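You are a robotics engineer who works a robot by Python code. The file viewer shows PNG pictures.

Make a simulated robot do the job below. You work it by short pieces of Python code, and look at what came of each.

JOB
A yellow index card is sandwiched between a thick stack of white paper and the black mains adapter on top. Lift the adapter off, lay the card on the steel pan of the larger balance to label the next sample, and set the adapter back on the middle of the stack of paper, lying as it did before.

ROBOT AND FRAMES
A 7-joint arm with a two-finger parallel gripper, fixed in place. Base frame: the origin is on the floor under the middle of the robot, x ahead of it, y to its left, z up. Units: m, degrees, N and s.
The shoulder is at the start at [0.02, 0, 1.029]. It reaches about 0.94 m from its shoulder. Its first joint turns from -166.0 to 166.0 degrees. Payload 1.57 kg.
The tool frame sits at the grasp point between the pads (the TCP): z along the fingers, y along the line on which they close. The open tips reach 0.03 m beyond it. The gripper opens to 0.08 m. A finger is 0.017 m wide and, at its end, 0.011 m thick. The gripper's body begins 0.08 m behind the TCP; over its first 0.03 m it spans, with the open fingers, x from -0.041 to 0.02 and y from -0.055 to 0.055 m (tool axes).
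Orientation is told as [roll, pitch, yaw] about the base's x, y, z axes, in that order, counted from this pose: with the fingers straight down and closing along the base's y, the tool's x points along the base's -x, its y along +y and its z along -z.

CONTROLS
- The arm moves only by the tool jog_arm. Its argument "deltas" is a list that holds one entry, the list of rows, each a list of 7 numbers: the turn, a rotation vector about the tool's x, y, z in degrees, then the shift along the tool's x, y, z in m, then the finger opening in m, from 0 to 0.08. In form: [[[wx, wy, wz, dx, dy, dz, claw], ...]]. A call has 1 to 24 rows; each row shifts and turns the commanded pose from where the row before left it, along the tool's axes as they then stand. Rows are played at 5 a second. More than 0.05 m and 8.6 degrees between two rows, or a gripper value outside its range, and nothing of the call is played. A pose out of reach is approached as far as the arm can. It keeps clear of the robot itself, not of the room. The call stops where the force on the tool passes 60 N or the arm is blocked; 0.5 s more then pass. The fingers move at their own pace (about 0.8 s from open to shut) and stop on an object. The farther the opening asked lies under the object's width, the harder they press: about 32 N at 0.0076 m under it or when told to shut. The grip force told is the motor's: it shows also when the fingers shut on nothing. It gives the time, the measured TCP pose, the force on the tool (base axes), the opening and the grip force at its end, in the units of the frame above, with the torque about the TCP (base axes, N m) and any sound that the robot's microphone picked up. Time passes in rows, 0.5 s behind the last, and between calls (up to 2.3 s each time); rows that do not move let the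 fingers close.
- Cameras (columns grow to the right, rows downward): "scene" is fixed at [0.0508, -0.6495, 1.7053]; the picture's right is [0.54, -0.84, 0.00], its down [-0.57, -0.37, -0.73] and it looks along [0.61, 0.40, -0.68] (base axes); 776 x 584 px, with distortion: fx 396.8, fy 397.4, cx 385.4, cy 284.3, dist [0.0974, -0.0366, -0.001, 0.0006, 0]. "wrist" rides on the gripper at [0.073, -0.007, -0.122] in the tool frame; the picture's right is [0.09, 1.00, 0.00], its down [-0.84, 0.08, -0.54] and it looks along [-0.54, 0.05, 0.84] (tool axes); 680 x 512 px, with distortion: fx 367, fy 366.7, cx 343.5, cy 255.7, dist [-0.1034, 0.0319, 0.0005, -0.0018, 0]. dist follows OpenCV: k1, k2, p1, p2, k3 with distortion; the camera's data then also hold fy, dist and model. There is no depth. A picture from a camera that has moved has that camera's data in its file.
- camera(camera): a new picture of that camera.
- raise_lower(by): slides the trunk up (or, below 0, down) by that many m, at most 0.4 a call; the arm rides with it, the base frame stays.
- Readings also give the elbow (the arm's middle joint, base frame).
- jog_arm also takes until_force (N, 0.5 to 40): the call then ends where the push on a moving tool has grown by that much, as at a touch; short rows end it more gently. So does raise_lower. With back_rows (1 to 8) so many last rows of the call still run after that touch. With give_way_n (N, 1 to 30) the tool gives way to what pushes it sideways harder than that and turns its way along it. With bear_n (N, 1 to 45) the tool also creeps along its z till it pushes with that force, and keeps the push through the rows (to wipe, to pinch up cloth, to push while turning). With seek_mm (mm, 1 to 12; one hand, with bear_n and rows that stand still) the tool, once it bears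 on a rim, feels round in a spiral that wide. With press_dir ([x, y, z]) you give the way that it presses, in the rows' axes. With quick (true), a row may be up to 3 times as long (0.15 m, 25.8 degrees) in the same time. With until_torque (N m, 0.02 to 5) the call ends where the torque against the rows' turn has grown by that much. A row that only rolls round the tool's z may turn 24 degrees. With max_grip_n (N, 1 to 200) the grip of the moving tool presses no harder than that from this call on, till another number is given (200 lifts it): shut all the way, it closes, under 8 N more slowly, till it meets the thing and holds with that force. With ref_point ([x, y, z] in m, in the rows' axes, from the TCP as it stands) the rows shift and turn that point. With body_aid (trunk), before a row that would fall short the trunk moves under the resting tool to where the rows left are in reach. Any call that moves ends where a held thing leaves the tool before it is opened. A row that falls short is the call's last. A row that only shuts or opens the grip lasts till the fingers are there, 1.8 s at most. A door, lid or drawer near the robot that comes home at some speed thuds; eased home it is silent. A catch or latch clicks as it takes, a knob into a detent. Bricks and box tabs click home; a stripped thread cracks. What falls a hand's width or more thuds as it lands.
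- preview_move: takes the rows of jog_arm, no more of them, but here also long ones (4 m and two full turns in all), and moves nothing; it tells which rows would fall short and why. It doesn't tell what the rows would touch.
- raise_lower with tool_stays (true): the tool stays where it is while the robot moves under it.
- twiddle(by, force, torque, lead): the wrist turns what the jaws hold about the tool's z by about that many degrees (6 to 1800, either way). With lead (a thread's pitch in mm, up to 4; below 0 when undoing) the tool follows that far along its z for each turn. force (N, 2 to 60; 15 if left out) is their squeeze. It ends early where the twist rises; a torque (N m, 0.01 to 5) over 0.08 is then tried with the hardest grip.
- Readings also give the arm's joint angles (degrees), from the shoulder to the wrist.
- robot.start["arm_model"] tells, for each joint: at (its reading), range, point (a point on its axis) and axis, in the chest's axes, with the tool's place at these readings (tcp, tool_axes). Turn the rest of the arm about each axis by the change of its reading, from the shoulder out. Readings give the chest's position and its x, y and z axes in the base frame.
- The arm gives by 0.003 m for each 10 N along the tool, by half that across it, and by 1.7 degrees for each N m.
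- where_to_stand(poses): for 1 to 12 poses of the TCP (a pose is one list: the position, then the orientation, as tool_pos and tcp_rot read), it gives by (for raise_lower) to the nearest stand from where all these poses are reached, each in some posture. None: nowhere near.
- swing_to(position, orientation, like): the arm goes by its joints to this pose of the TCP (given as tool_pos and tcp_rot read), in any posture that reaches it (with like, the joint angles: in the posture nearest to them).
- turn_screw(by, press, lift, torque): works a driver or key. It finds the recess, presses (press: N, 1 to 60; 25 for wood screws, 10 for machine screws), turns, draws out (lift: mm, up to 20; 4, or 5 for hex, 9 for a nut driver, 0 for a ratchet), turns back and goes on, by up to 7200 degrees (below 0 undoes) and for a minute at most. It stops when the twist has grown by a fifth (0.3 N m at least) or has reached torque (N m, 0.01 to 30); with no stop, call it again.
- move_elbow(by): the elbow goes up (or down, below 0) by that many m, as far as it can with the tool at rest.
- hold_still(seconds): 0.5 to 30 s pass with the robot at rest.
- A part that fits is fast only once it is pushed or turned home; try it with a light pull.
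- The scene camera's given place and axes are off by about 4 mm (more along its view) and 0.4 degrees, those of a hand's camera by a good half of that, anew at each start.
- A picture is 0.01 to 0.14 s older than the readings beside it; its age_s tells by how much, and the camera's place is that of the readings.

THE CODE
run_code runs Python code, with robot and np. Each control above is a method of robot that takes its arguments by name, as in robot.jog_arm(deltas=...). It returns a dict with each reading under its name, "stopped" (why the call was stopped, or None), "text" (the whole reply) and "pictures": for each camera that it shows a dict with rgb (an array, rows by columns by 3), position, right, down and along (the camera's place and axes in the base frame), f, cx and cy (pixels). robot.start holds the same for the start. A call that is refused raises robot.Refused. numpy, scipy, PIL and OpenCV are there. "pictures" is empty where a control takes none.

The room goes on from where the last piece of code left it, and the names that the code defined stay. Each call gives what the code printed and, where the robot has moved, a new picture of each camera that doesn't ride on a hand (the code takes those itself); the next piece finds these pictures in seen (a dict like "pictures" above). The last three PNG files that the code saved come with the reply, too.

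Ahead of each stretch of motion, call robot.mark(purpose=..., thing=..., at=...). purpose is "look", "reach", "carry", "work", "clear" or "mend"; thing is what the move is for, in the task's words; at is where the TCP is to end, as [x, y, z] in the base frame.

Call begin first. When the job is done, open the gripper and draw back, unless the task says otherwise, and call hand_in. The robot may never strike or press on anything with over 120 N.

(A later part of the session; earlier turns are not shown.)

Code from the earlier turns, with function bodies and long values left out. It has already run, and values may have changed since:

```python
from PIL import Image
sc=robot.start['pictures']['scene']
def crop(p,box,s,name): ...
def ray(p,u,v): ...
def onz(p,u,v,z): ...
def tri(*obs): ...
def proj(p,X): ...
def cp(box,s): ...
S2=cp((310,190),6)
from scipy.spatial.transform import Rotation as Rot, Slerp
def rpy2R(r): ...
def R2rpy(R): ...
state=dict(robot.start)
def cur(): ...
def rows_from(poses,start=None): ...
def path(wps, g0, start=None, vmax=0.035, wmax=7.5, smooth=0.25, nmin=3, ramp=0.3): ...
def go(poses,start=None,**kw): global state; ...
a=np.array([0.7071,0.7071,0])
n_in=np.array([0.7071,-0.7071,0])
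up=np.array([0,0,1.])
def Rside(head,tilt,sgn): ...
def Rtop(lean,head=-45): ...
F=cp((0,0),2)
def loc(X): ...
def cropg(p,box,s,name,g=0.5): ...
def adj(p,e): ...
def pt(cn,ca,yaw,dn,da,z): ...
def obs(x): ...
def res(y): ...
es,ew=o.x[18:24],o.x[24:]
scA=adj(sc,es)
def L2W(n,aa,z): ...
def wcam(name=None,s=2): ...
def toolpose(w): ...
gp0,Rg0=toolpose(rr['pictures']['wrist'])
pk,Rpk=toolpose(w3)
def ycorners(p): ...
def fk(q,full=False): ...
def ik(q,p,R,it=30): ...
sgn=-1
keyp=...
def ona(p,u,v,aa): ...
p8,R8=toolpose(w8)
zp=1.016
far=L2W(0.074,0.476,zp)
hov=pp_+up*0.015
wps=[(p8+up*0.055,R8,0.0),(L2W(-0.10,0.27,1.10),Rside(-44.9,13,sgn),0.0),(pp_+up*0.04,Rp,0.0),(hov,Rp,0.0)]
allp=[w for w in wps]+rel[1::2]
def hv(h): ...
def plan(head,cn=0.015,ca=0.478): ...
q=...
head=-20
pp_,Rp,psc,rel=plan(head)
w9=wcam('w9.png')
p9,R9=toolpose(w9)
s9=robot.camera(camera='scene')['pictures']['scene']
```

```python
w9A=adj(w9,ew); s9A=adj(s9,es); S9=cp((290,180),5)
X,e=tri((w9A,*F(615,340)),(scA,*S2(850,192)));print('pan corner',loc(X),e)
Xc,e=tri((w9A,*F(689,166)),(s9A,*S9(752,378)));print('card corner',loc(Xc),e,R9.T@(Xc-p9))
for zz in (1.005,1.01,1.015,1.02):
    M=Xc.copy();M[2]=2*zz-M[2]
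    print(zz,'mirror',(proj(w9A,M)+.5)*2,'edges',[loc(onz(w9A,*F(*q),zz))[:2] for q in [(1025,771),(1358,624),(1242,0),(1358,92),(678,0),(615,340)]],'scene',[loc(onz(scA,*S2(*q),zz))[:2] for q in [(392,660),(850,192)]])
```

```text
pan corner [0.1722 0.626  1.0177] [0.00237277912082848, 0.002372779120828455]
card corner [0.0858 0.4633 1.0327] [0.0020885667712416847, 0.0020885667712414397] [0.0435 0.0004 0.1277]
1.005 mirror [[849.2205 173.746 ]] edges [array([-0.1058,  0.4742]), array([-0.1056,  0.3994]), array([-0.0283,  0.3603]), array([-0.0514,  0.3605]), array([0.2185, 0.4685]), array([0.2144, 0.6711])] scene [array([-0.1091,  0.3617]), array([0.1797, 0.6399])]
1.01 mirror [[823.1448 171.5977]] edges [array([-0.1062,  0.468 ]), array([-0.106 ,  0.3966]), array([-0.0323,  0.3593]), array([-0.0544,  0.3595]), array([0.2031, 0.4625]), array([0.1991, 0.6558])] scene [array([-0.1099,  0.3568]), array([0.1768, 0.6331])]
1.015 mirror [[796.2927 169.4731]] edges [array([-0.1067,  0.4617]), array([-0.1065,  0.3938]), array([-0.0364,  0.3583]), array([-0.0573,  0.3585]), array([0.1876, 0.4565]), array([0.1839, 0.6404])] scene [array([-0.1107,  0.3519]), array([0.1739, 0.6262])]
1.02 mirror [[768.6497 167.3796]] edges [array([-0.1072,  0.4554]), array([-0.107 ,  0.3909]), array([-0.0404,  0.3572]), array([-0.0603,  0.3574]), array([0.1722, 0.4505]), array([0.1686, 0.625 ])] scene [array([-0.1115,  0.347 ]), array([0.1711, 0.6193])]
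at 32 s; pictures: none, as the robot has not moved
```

```python
zp=1.021; h=hv(head)
pd=p9-up*0.010
ps=[(p9-up*0.010*k,R9,0.0) for k in (0.3,0.7,1.0)]+[(pd,R9,0.0)]
P0=pd+R9@np.array([0,0.006,0.005])
relp=[(pd,R9,0.012)]
for t,g,back in [(21,0.019,0.0005),(27,0.026,0.001),(34,0.032,0.0015),(41,0.032,0.003),(48,0.032,0.006),(54,0.032,0.011),(58,0.032,0.018),(60,0.032,0.026),(60,0.032,0.033),(60,0.032,0.037)]:
    R_=Rside(head,t,sgn); Pq=P0-h*back; Pq[2]=zp+0.0325
    relp.append((Pq-R_@np.array([0,g/2,0.005]),R_,g))
print(loc(P0))
for p_,R_,g in relp: print(loc(p_),'outer tip',(p_+R_@np.array([0,g/2+0.011,0.031]))[2]-zp,'body',(p_+R_@np.array([0,.055,-.08]))[2]-zp)
pv=robot.preview_move(deltas=[rows_from(ps+relp,(p9,R9))])['text'];print(pv)
if pv.startswith('every'):
    go(ps[:3],start=(p9,R9))
    robot.mark(purpose='clear',thing='yellow index card',at=relp[-1][0].tolist())
    go(relp,start=(pd,R9))
    w10=wcam('w10.png');p10,R10=toolpose(w10);print(loc(p10),R2rpy(R10))
    s10=robot.camera(camera='scene')['pictures']['scene'];crop(s10,(290,180,510,350),5,'s10.png')
```

```text
[-0.0401  0.4528  1.0549]
[-0.0428  0.4516  1.0622] outer tip 0.015478409622494693 body 0.013335455279650077
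[-0.0417  0.452   1.0642] outer tip 0.01291304862035303 body 0.02048336630572778
[-0.0397  0.453   1.0674] outer tip 0.010895175240699606 body 0.033666918461950024
[-0.0371  0.4542  1.0696] outer tip 0.008841571211655186 body 0.047698931465366856
[-0.0367  0.4543  1.0689] outer tip 0.007140659863796195 body 0.058831343835505034
[-0.0378  0.4538  1.0679] outer tip 0.005817797867640362 body 0.06957121651758302
[-0.041   0.4524  1.0669] outer tip 0.004999920371034028 body 0.07834281968246404
[-0.0465  0.4498  1.0662] outer tip 0.004621637593367645 body 0.08391723686820107
[-0.0534  0.4466  1.0658] outer tip 0.004483339501604622 body 0.08661215932167732
[-0.0597  0.4436  1.0658] outer tip 0.004483339501604622 body 0.08661215932167732
[-0.0633  0.4419  1.0658] outer tip 0.004483339501604622 body 0.08661215932167732
every row is in reach
3 rows
t: 32.7
tool_pos: [0.7222, -0.2301, 1.0614]
tcp_rot: [-72.1, 0.1, 69.9]
ft_force: [0.2, 0.7, -0.2]
moment: [0.0, 0.01, -0.02]
width: 0.0012
grasp_force: 31.5
joint angles: [9.2, 33.0, -11.2, 94.8, -1.3, -19.4, -82.6]
elbow: [0.2425, -0.0447, 1.3112]
joints allow a turn about the tool's z of: [360.0, -230.0]
trunk travel left (down, up): [-0.044, 0.071]
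chest position: [-0.0001, -0.0004, 1.0291]
chest axes: [[1.0, 0.0, 0.0], [0.0, 1.0, 0.0], [0.0, 0.0, 1.0]]
11 rows
t: 35.6
tool_pos: [0.699, -0.2235, 1.0633]
tcp_rot: [-30.4, -0.2, 69.8]
ft_force: [-1.2, -0.3, -1.0]
moment: [0.03, 0.04, 0.02]
width: 0.0317
grasp_force: 0.1
joint angles: [19.7, 38.4, 3.2, 62.6, -4.2, 48.7, -85.6]
elbow: [0.2582, -0.0847, 1.2873]
joints allow a turn about the tool's z of: [280.0, -100.0]
trunk travel left (down, up): [-0.044, 0.071]
chest position: [-0.0001, -0.0004, 1.0291]
chest axes: [[1.0, 0.0, 0.0], [0.0, 1.0, 0.0], [0.0, 0.0, 1.0]]
[-0.0633  0.4416  1.0629] [-30.3858  -0.1364  69.8497]
at 36 s; pictures: scene, w10.png, s10.png
```

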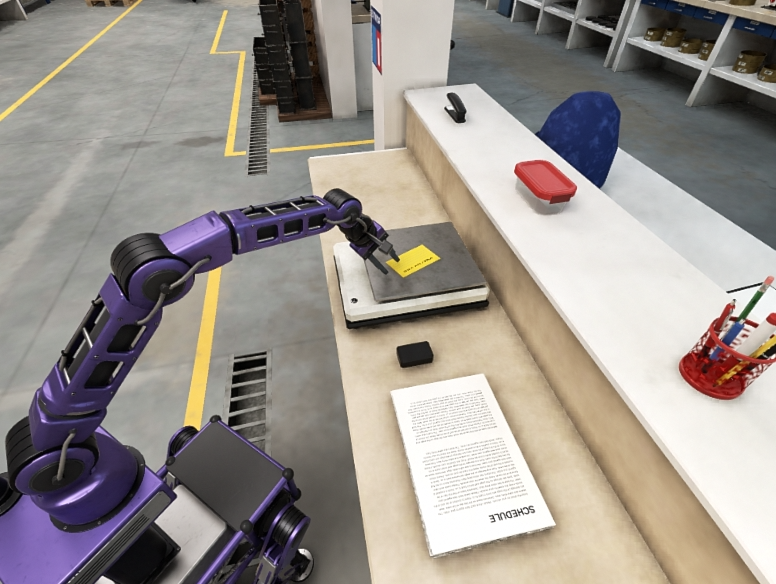

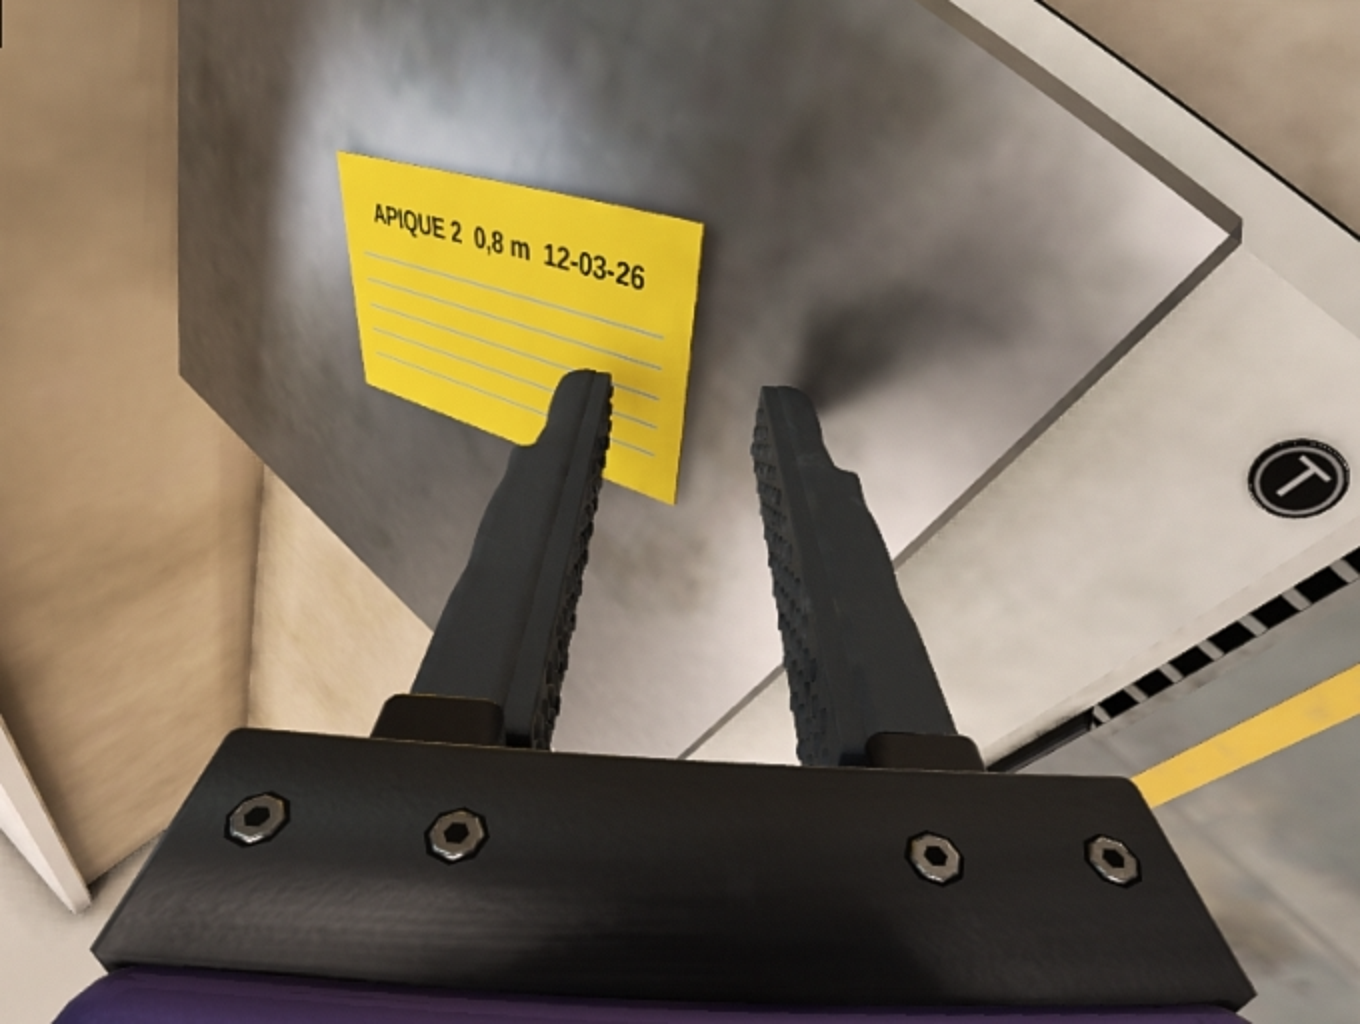

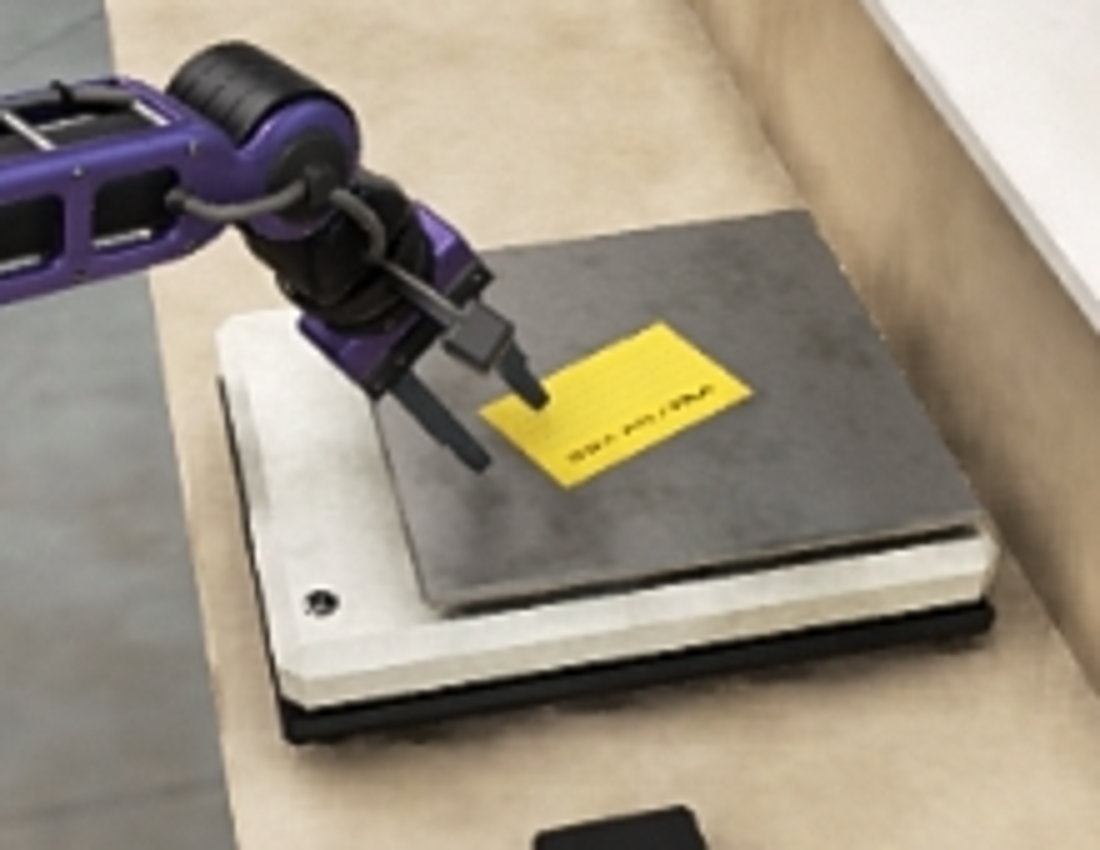

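```python
Rm=Slerp([0,1],Rot.from_matrix([R10,Rpk]))
wps=[(p10+up*0.042-h*0.01,Rm(0.05).as_matrix(),0.034),(pk+up*0.14+a*0.012,Rm(0.85).as_matrix(),0.072),(pk+up*0.05,Rpk,0.072),(pk+up*0.0005,Rpk,0.072)]
ps=path(wps,0.032,start=(p10,R10),vmax=0.024,wmax=8,smooth=0.25)
for p_,R_,g in ps: print(loc(p_),[loc(p_+R_@np.array([0,s_*(g/2+.011),.03]))[1:] for s_ in (1,-1)],loc(p_+R_@np.array(keyp['cam'])))
pv=robot.preview_move(deltas=[rows_from(ps,(p10,R10))])['text'];print(len(ps),pv)
if pv.startswith('every'):
    robot.mark(purpose='reach',thing='black mains adapter',at=pk.tolist())
    go(ps,start=(p10,R10))
    w11=wcam('w11.png');p11,R11=toolpose(w11);print(loc(p11),R2rpy(R11),loc(pk),R2rpy(Rpk))
```

```text
[-0.065   0.4408  1.0706] [array([0.4378, 1.031 ]), array([0.4566, 1.0585])] [-0.0859  0.3506  1.1787]
[-0.0683  0.4392  1.086 ] [array([0.4369, 1.0462]), array([0.4541, 1.0741])] [-0.0917  0.3485  1.1932]
[-0.0708  0.4321  1.1013] [array([0.4311, 1.0612]), array([0.445 , 1.0897])] [-0.099   0.3405  1.2066]
[-0.0693  0.4174  1.104 ] [array([0.4193, 1.0632]), array([0.4261, 1.0928])] [-0.1071  0.3252  1.2056]
[-0.0667  0.4006  1.1032] [array([0.406 , 1.0621]), array([0.4046, 1.0923])] [-0.1142  0.3092  1.2014]
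[-0.0641  0.3838  1.1024] [array([0.3932, 1.0612]), array([0.3827, 1.0915])] [-0.1212  0.2946  1.1975]
[-0.0615  0.367   1.1017] [array([0.3807, 1.0606]), array([0.3604, 1.0903])] [-0.1279  0.2814  1.194 ]
[-0.0589  0.3503  1.1009] [array([0.3685, 1.0603]), array([0.3379, 1.0889])] [-0.1341  0.2695  1.1909]
[-0.0563  0.3335  1.1002] [array([0.3565, 1.0602]), array([0.3152, 1.0871])] [-0.1396  0.2587  1.1882]
[-0.0538  0.3167  1.0994] [array([0.3445, 1.0604]), array([0.2926, 1.0849])] [-0.1443  0.2491  1.1859]
[-0.0512  0.2999  1.0987] [array([0.3325, 1.0609]), array([0.2702, 1.0825])] [-0.1481  0.2404  1.1842]
[-0.0486  0.2831  1.0979] [array([0.3202, 1.0616]), array([0.2481, 1.0799])] [-0.1508  0.2324  1.183 ]
[-0.0462  0.2674  1.0953] [array([0.3087, 1.0608]), array([0.2276, 1.0751])] [-0.1525  0.2262  1.1806]
[-0.0445  0.2552  1.0869] [array([0.3001, 1.0542]), array([0.2113, 1.0643])] [-0.1536  0.2239  1.1727]
[-0.0434  0.2466  1.0724] [array([0.2927, 1.041 ]), array([0.2012, 1.0483])] [-0.1537  0.2214  1.1589]
[-0.0431  0.2416  1.0519] [array([0.2883, 1.0217]), array([0.1954, 1.0263])] [-0.1539  0.2221  1.1391]
[-0.0431  0.2384  1.0283] [array([0.2855, 0.9992]), array([0.1918, 1.0013])] [-0.154   0.2246  1.1164]
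[-0.0431  0.2362  1.0045] [array([0.2834, 0.9765]), array([0.1894, 0.9762])] [-0.1538  0.2276  1.0936]
[-0.0431  0.2355  0.9807] [array([0.2827, 0.9527]), array([0.1887, 0.9524])] [-0.1538  0.2269  1.0698]
[-0.0431  0.2355  0.9648] [array([0.2827, 0.9368]), array([0.1887, 0.9365])] [-0.1538  0.2269  1.0539]
[-0.0431  0.2355  0.9568] [array([0.2827, 0.9288]), array([0.1887, 0.9285])] [-0.1538  0.2269  1.0459]
21 every row is in reach
21 rows
t: 40.2
tool_pos: [0.5681, -0.3849, 0.9565]
tcp_rot: [-0.3, -20.2, -44.1]
ft_force: [2.0, -0.1, -0.1]
moment: [-0.01, -0.01, -0.01]
width: 0.0715
grasp_force: 0.2
joint angles: [21.2, 41.9, -20.9, 74.1, 14.4, 46.5, 1.2]
elbow: [0.2618, -0.1072, 1.2741]
joints allow a turn about the tool's z of: [190.0, -210.0]
trunk travel left (down, up): [-0.044, 0.071]
chest position: [-0.0001, -0.0004, 1.0293]
chest axes: [[1.0, 0.0, 0.0], [0.0, 1.0, 0.0001], [0.0, -0.0001, 1.0]]
[-0.0395  0.232   0.9569] [ -0.0663 -20.1764 -43.962 ] [-0.0431  0.2355  0.9563] [  0.1976 -20.2983 -44.4116]
at 40 s; pictures: scene, w11.png
```

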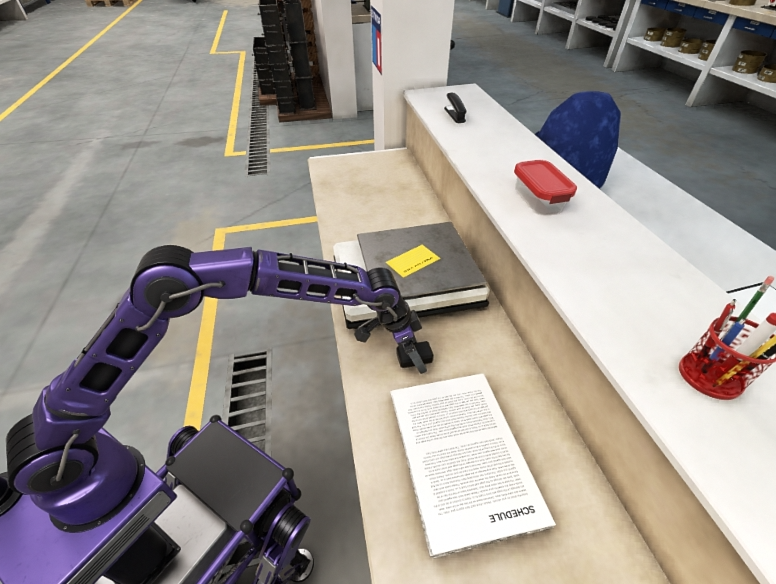

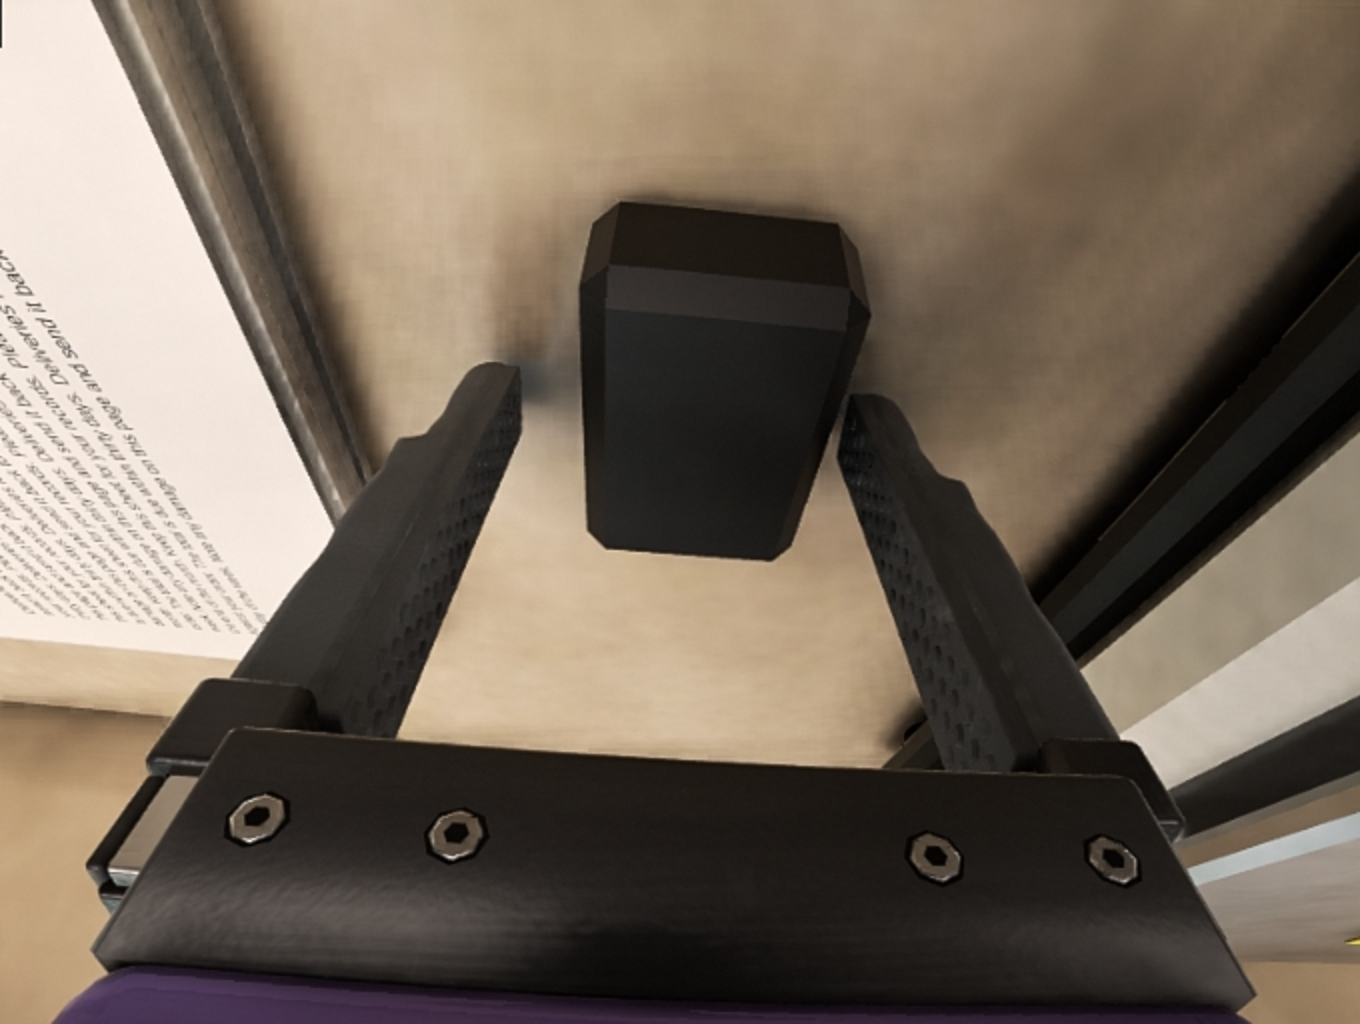

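```python
pg=p11+a*0.0042-n_in*0.0035
r=go([(pg,Rpk,0.06),(pg,Rpk,0.04)],start=(p11,R11))
w12=wcam('w12.png');p12,R12=toolpose(w12);print(loc(p12),R2rpy(R12))
if 0.046<r['width']<0.052 and r['grasp_force']>15:
    tgt=gp0-n_in*0.001-a*0.001
    robot.mark(purpose='carry',thing='black mains adapter',at=tgt.tolist())
    ps=path([(p12+up*0.065,R12,0.04),(tgt+up*0.042,Rg0,0.04),(tgt+up*0.007,Rg0,0.04)],0.04,start=(p12,R12),vmax=0.027,smooth=0.3)
    go(ps,start=(p12,R12))
    w13=wcam();p13,R13=toolpose(w13);print(loc(p13),loc(tgt))
    ps2=[(p13-up*0.002*(i+1),R13,0.04) for i in range(8)]
    go(ps2,start=(p13,R13),until_force=3)
    w14=wcam('w14.png');p14,R14=toolpose(w14);print(loc(p14),R2rpy(R14))
```

```text
2 rows
t: 40.8
tool_pos: [0.5691, -0.3797, 0.9561]
tcp_rot: [0.2, -20.2, -44.7]
ft_force: [-0.7, 0.0, -0.8]
moment: [0.06, 0.02, 0.02]
width: 0.0492
grasp_force: 30.7
joint angles: [20.6, 41.4, -21.0, 75.0, 14.6, 46.0, 2.1]
elbow: [0.2625, -0.1041, 1.2782]
joints allow a turn about the tool's z of: [190.0, -210.0]
trunk travel left (down, up): [-0.044, 0.071]
chest position: [-0.0001, -0.0004, 1.0293]
chest axes: [[1.0, 0.0, 0.0], [0.0, 1.0, 0.0], [0.0, 0.0, 1.0]]
[-0.0438  0.2349  0.9577] [  0.3537 -20.3353 -44.6384]
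15 rows
t: 44.2
tool_pos: [0.421, -0.5642, 0.9911]
tcp_rot: [-0.1, -20.1, -44.5]
ft_force: [-0.2, 0.1, -1.3]
moment: [0.02, 0.0, 0.0]
width: 0.0492
grasp_force: 30.4
joint angles: [46.3, 43.9, -17.6, 64.1, 20.1, 54.8, -21.7]
elbow: [0.2035, -0.2063, 1.2659]
joints allow a turn about the tool's z of: [210.0, -180.0]
trunk travel left (down, up): [-0.044, 0.071]
chest position: [0.0, -0.0005, 1.0293]
chest axes: [[1.0, 0.0, -0.0001], [0.0, 1.0, 0.0001], [0.0001, -0.0001, 1.0]]
[-0.0161  0.0001  0.9901] [-0.0162 -0.0004  0.982 ]
8 rows
t: 46.2
tool_pos: [0.4223, -0.5653, 0.9803]
tcp_rot: [-0.1, -20.2, -44.5]
ft_force: [-0.7, -1.0, 0.5]
moment: [0.04, -0.05, 0.03]
width: 0.0492
grasp_force: 30.9
joint angles: [46.4, 44.3, -17.4, 64.8, 20.3, 53.6, -21.9]
elbow: [0.2022, -0.2051, 1.2641]
joints allow a turn about the tool's z of: [210.0, -180.0]
trunk travel left (down, up): [-0.045, 0.07]
chest position: [-0.0001, -0.0004, 1.0293]
chest axes: [[1.0, 0.0, 0.0], [0.0, 1.0, 0.0], [0.0, 0.0, 1.0]]
stopped in row 7: the force on the tool changed by as much as was asked; the commanded pose now lies on the row's line, as far along as the tool got
[-0.015   0.0015  0.9821] [  0.0185 -20.2253 -44.4593]
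at 46 s; pictures: scene, w12.png, w14.png
```

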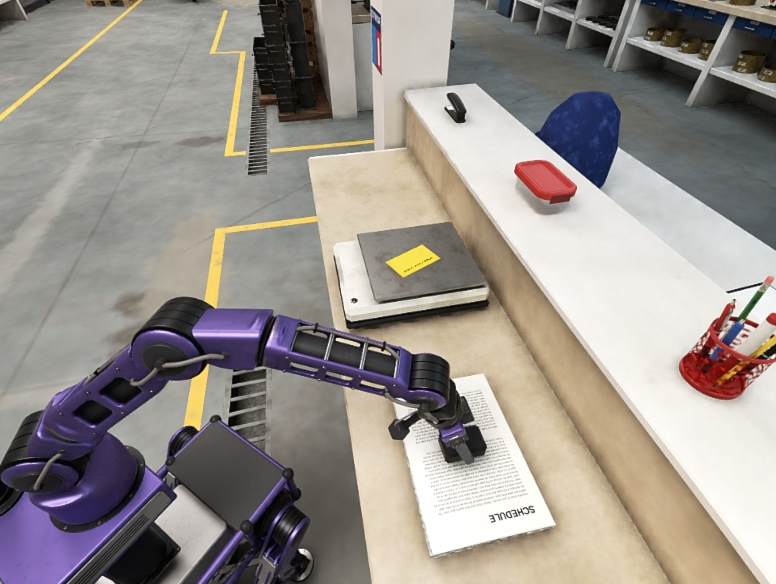

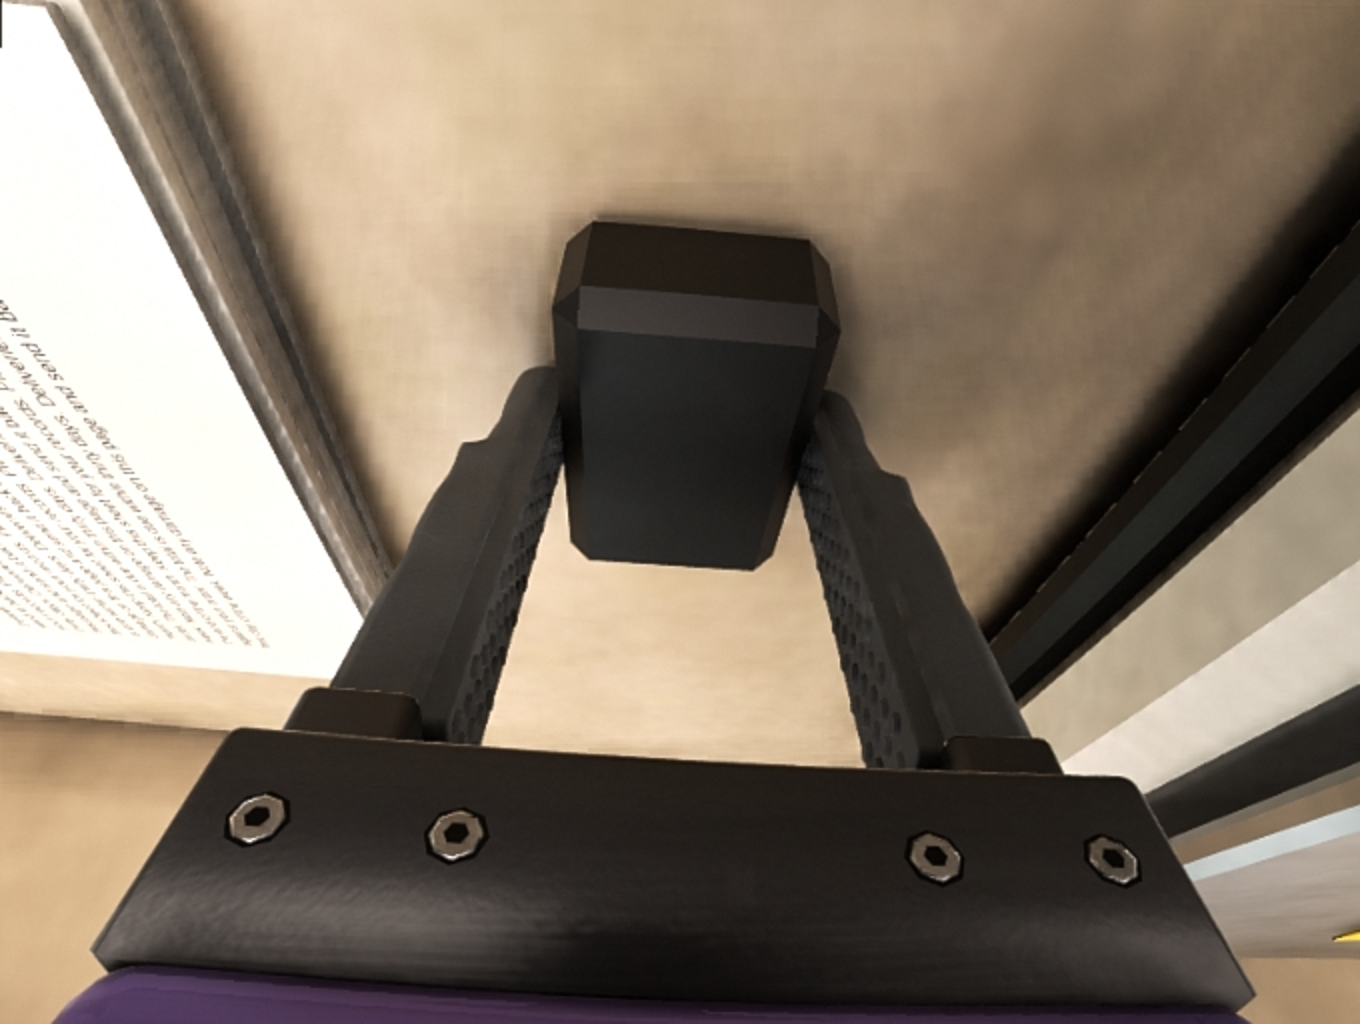

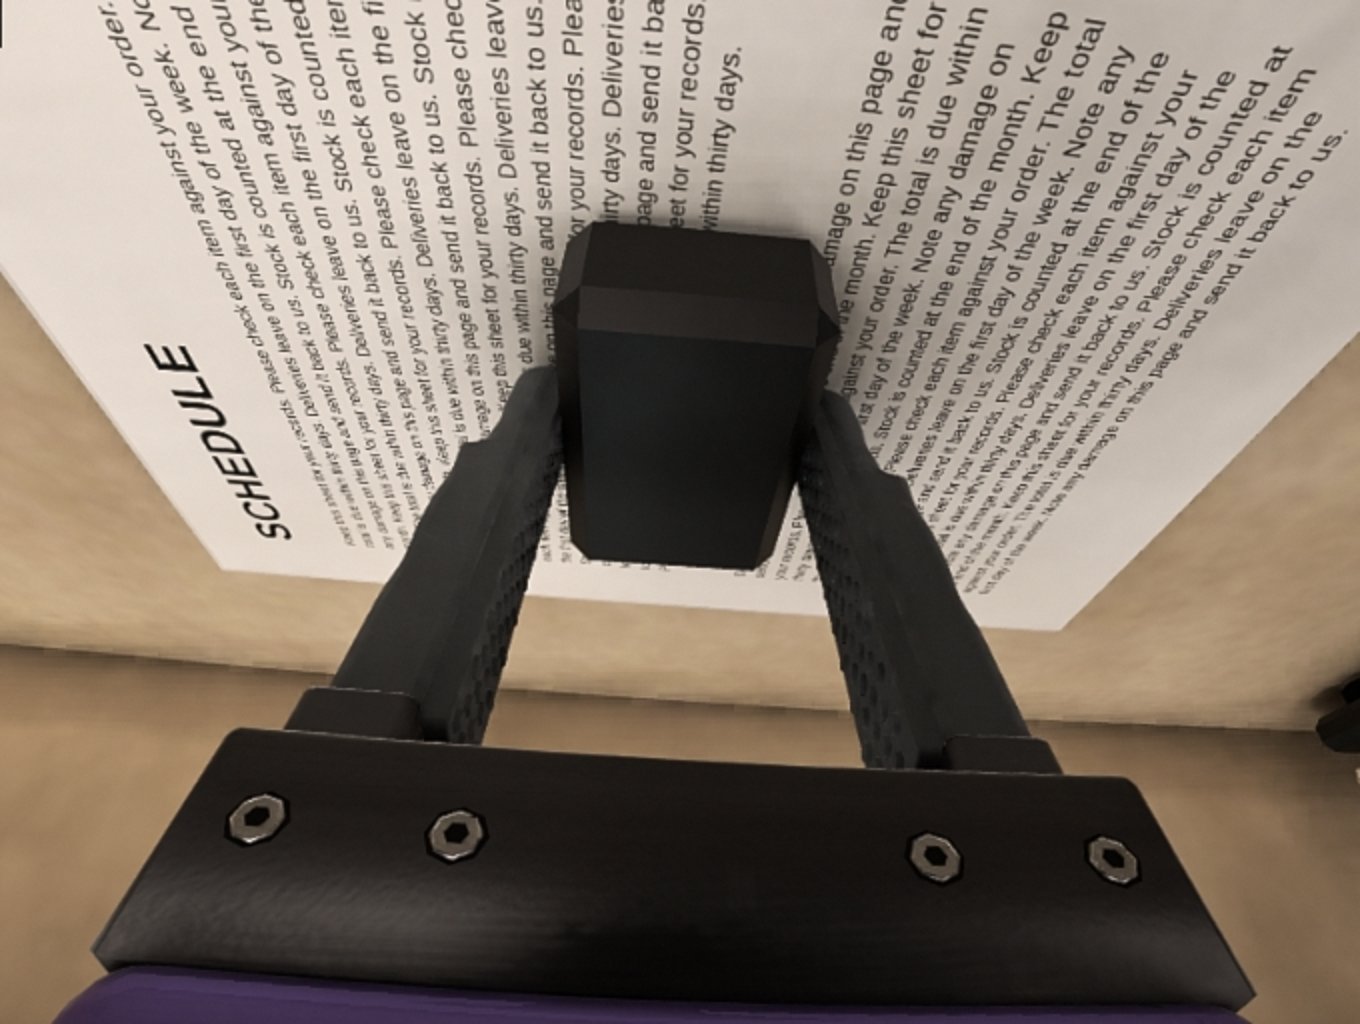

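```python
end=p14+up*0.16-n_in*0.12
robot.mark(purpose='clear',thing='black mains adapter',at=end.tolist())
ps=[(p14,R14,0.08)]+path([(p14-R14[:,2]*0.07,R14,0.08),(end,R14,0.08)],0.08,start=(p14,R14),vmax=0.03)
go(ps,start=(p14,R14))
w15=wcam('w15.png')
s15=robot.camera(camera='scene')['pictures']['scene']
both=np.concatenate([sc['rgb'][200:570,320:580],s15['rgb'][200:570,320:580]],1)
Image.fromarray(both).resize((1560,1110),Image.BICUBIC).save('cmp.png')
def dark(p):
    m=p['rgb'][415:475,430:500].max(2)<70;ys,xs=np.nonzero(m);return xs.mean()+430,ys.mean()+415,m.sum()
print(dark(sc),dark(s15))
```

```text
10 rows
t: 48.9
tool_pos: [0.3369, -0.4788, 1.1402]
tcp_rot: [-0.1, -20.2, -44.5]
ft_force: [-0.8, 0.0, -0.3]
moment: [-0.01, 0.0, 0.01]
width: 0.0797
grasp_force: 0.1
joint angles: [42.9, 19.1, -20.8, 79.1, 13.9, 63.9, -21.1]
elbow: [0.1206, -0.1129, 1.3593]
joints allow a turn about the tool's z of: [220.0, -160.0]
trunk travel left (down, up): [-0.045, 0.07]
chest position: [-0.0001, -0.0004, 1.0293]
chest axes: [[1.0, 0.0, 0.0], [0.0, 1.0, 0.0], [0.0, 0.0, 1.0]]
(np.float64(463.06535433070866), np.float64(443.7283464566929), np.int64(1270)) (np.float64(462.137192704203), np.float64(443.47739888977003), np.int64(1261))
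at 49 s; pictures: scene, w15.png, cmp.png
```

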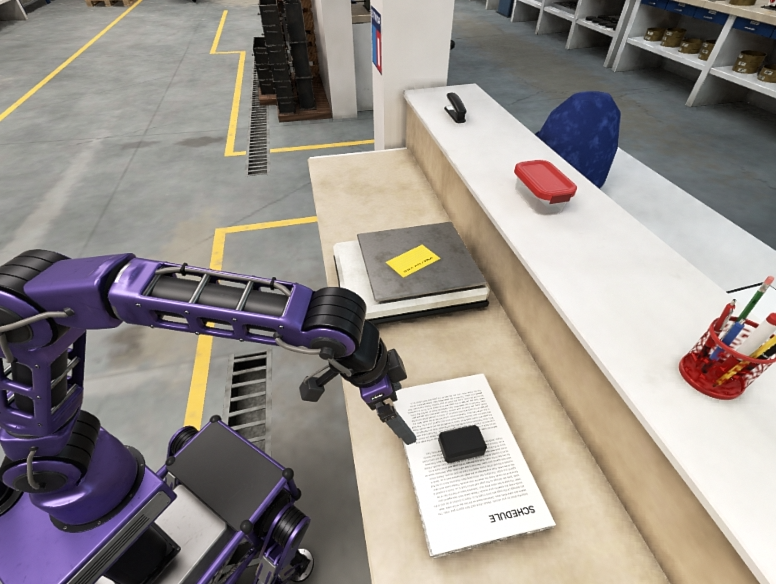

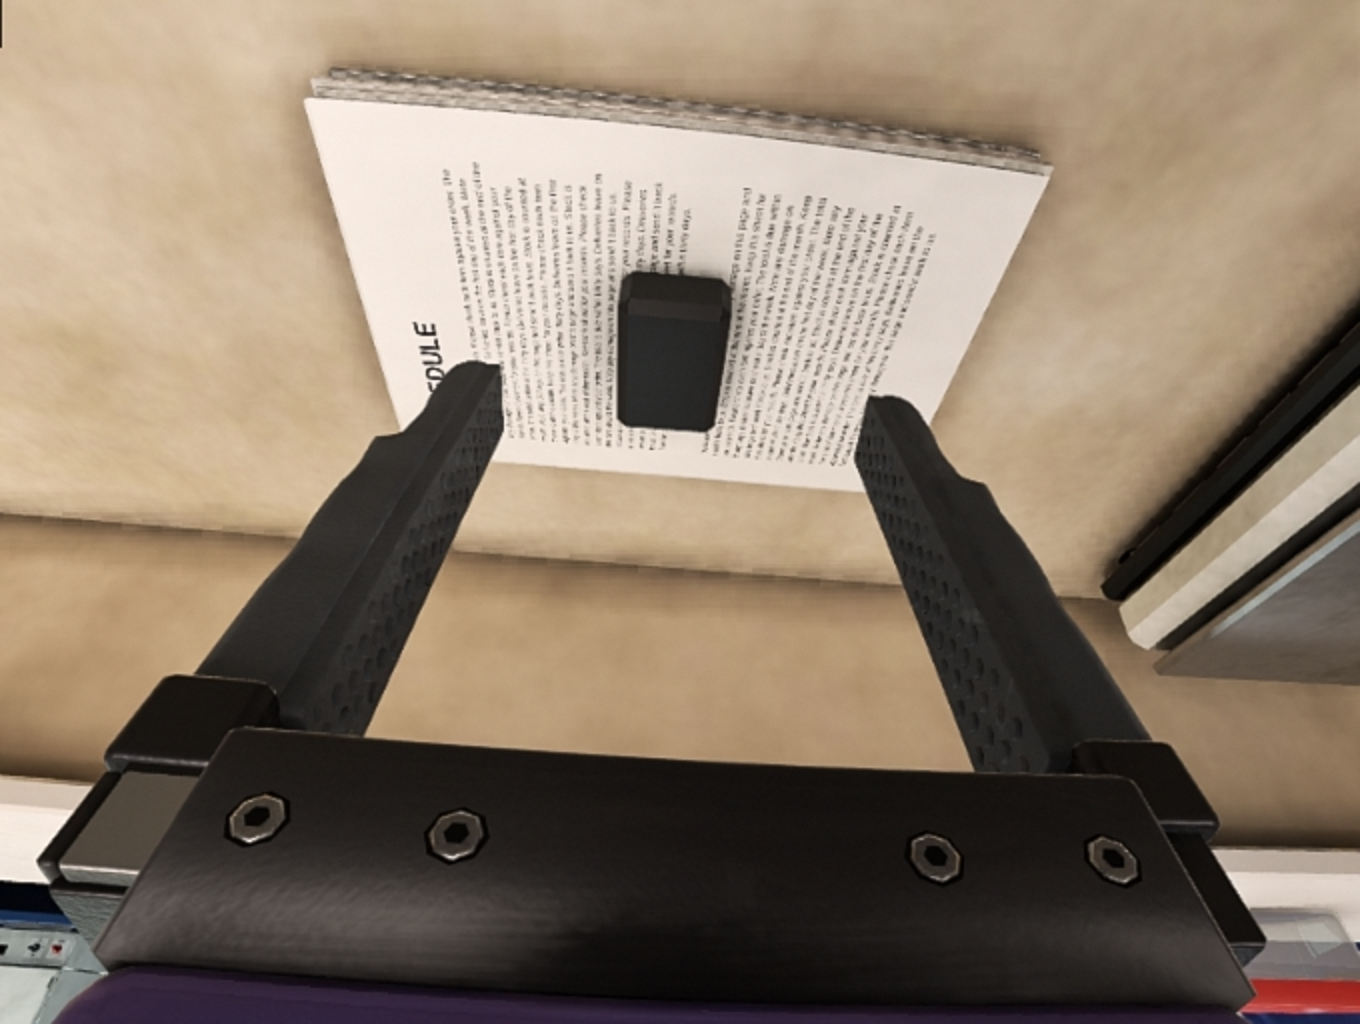

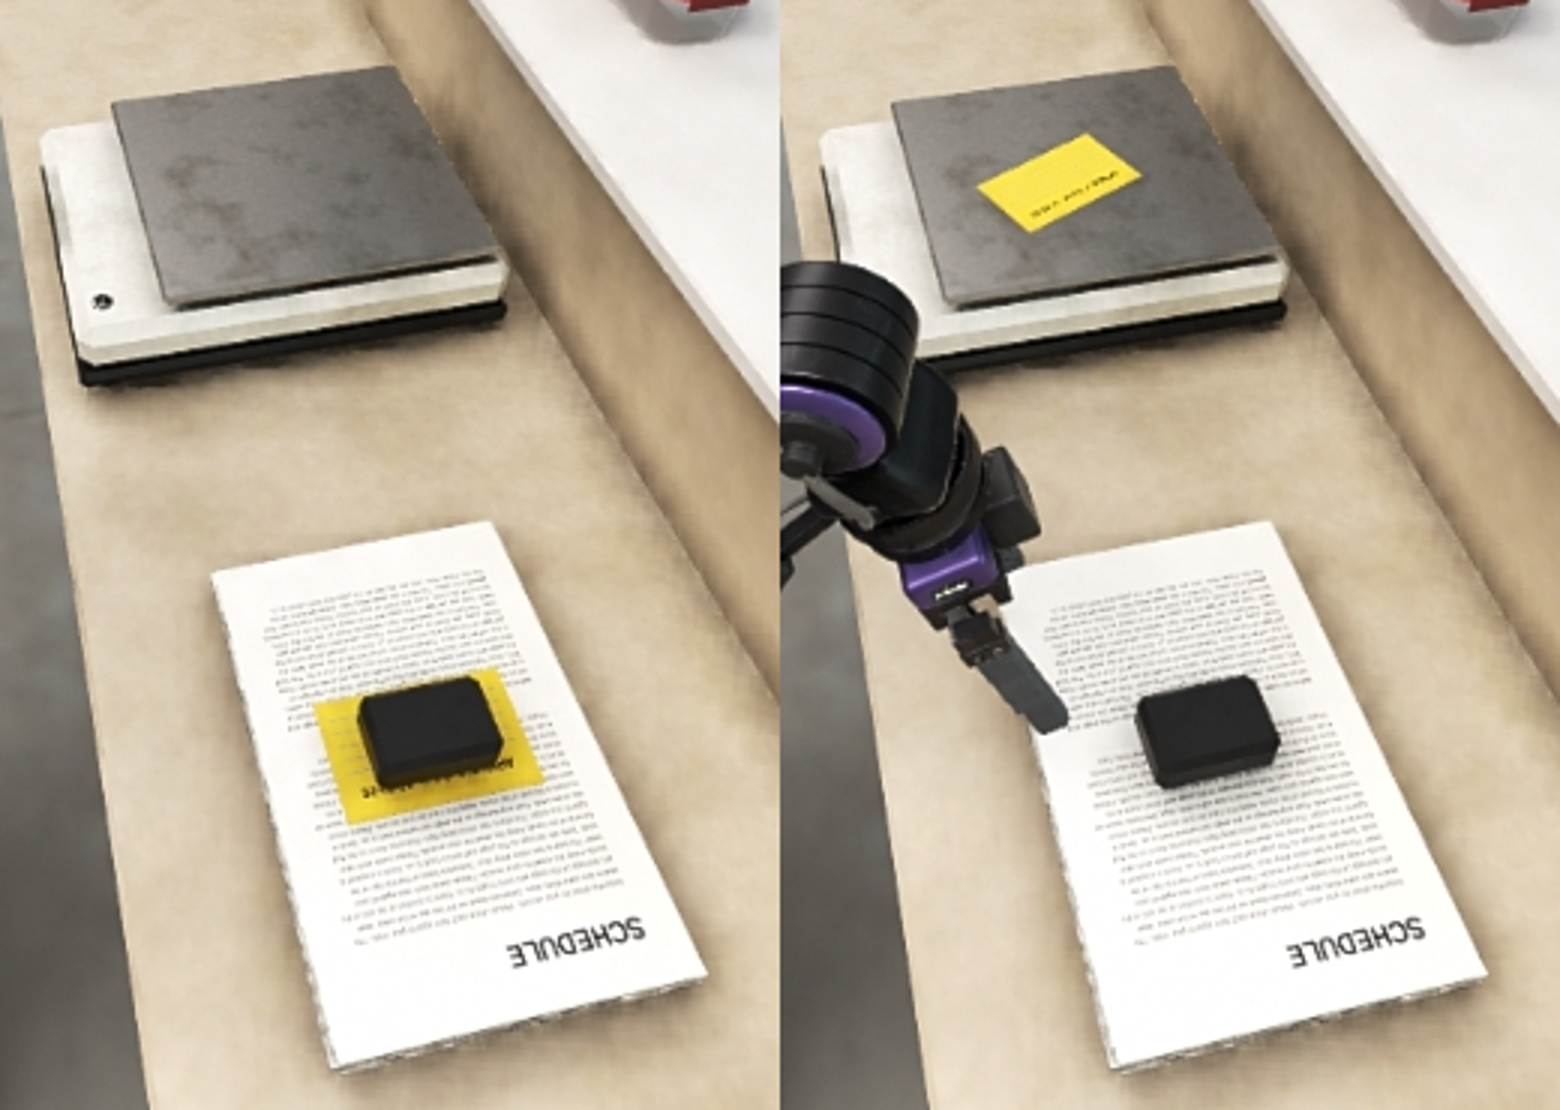

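Request:
hand_in()

```text
Handed in.
```

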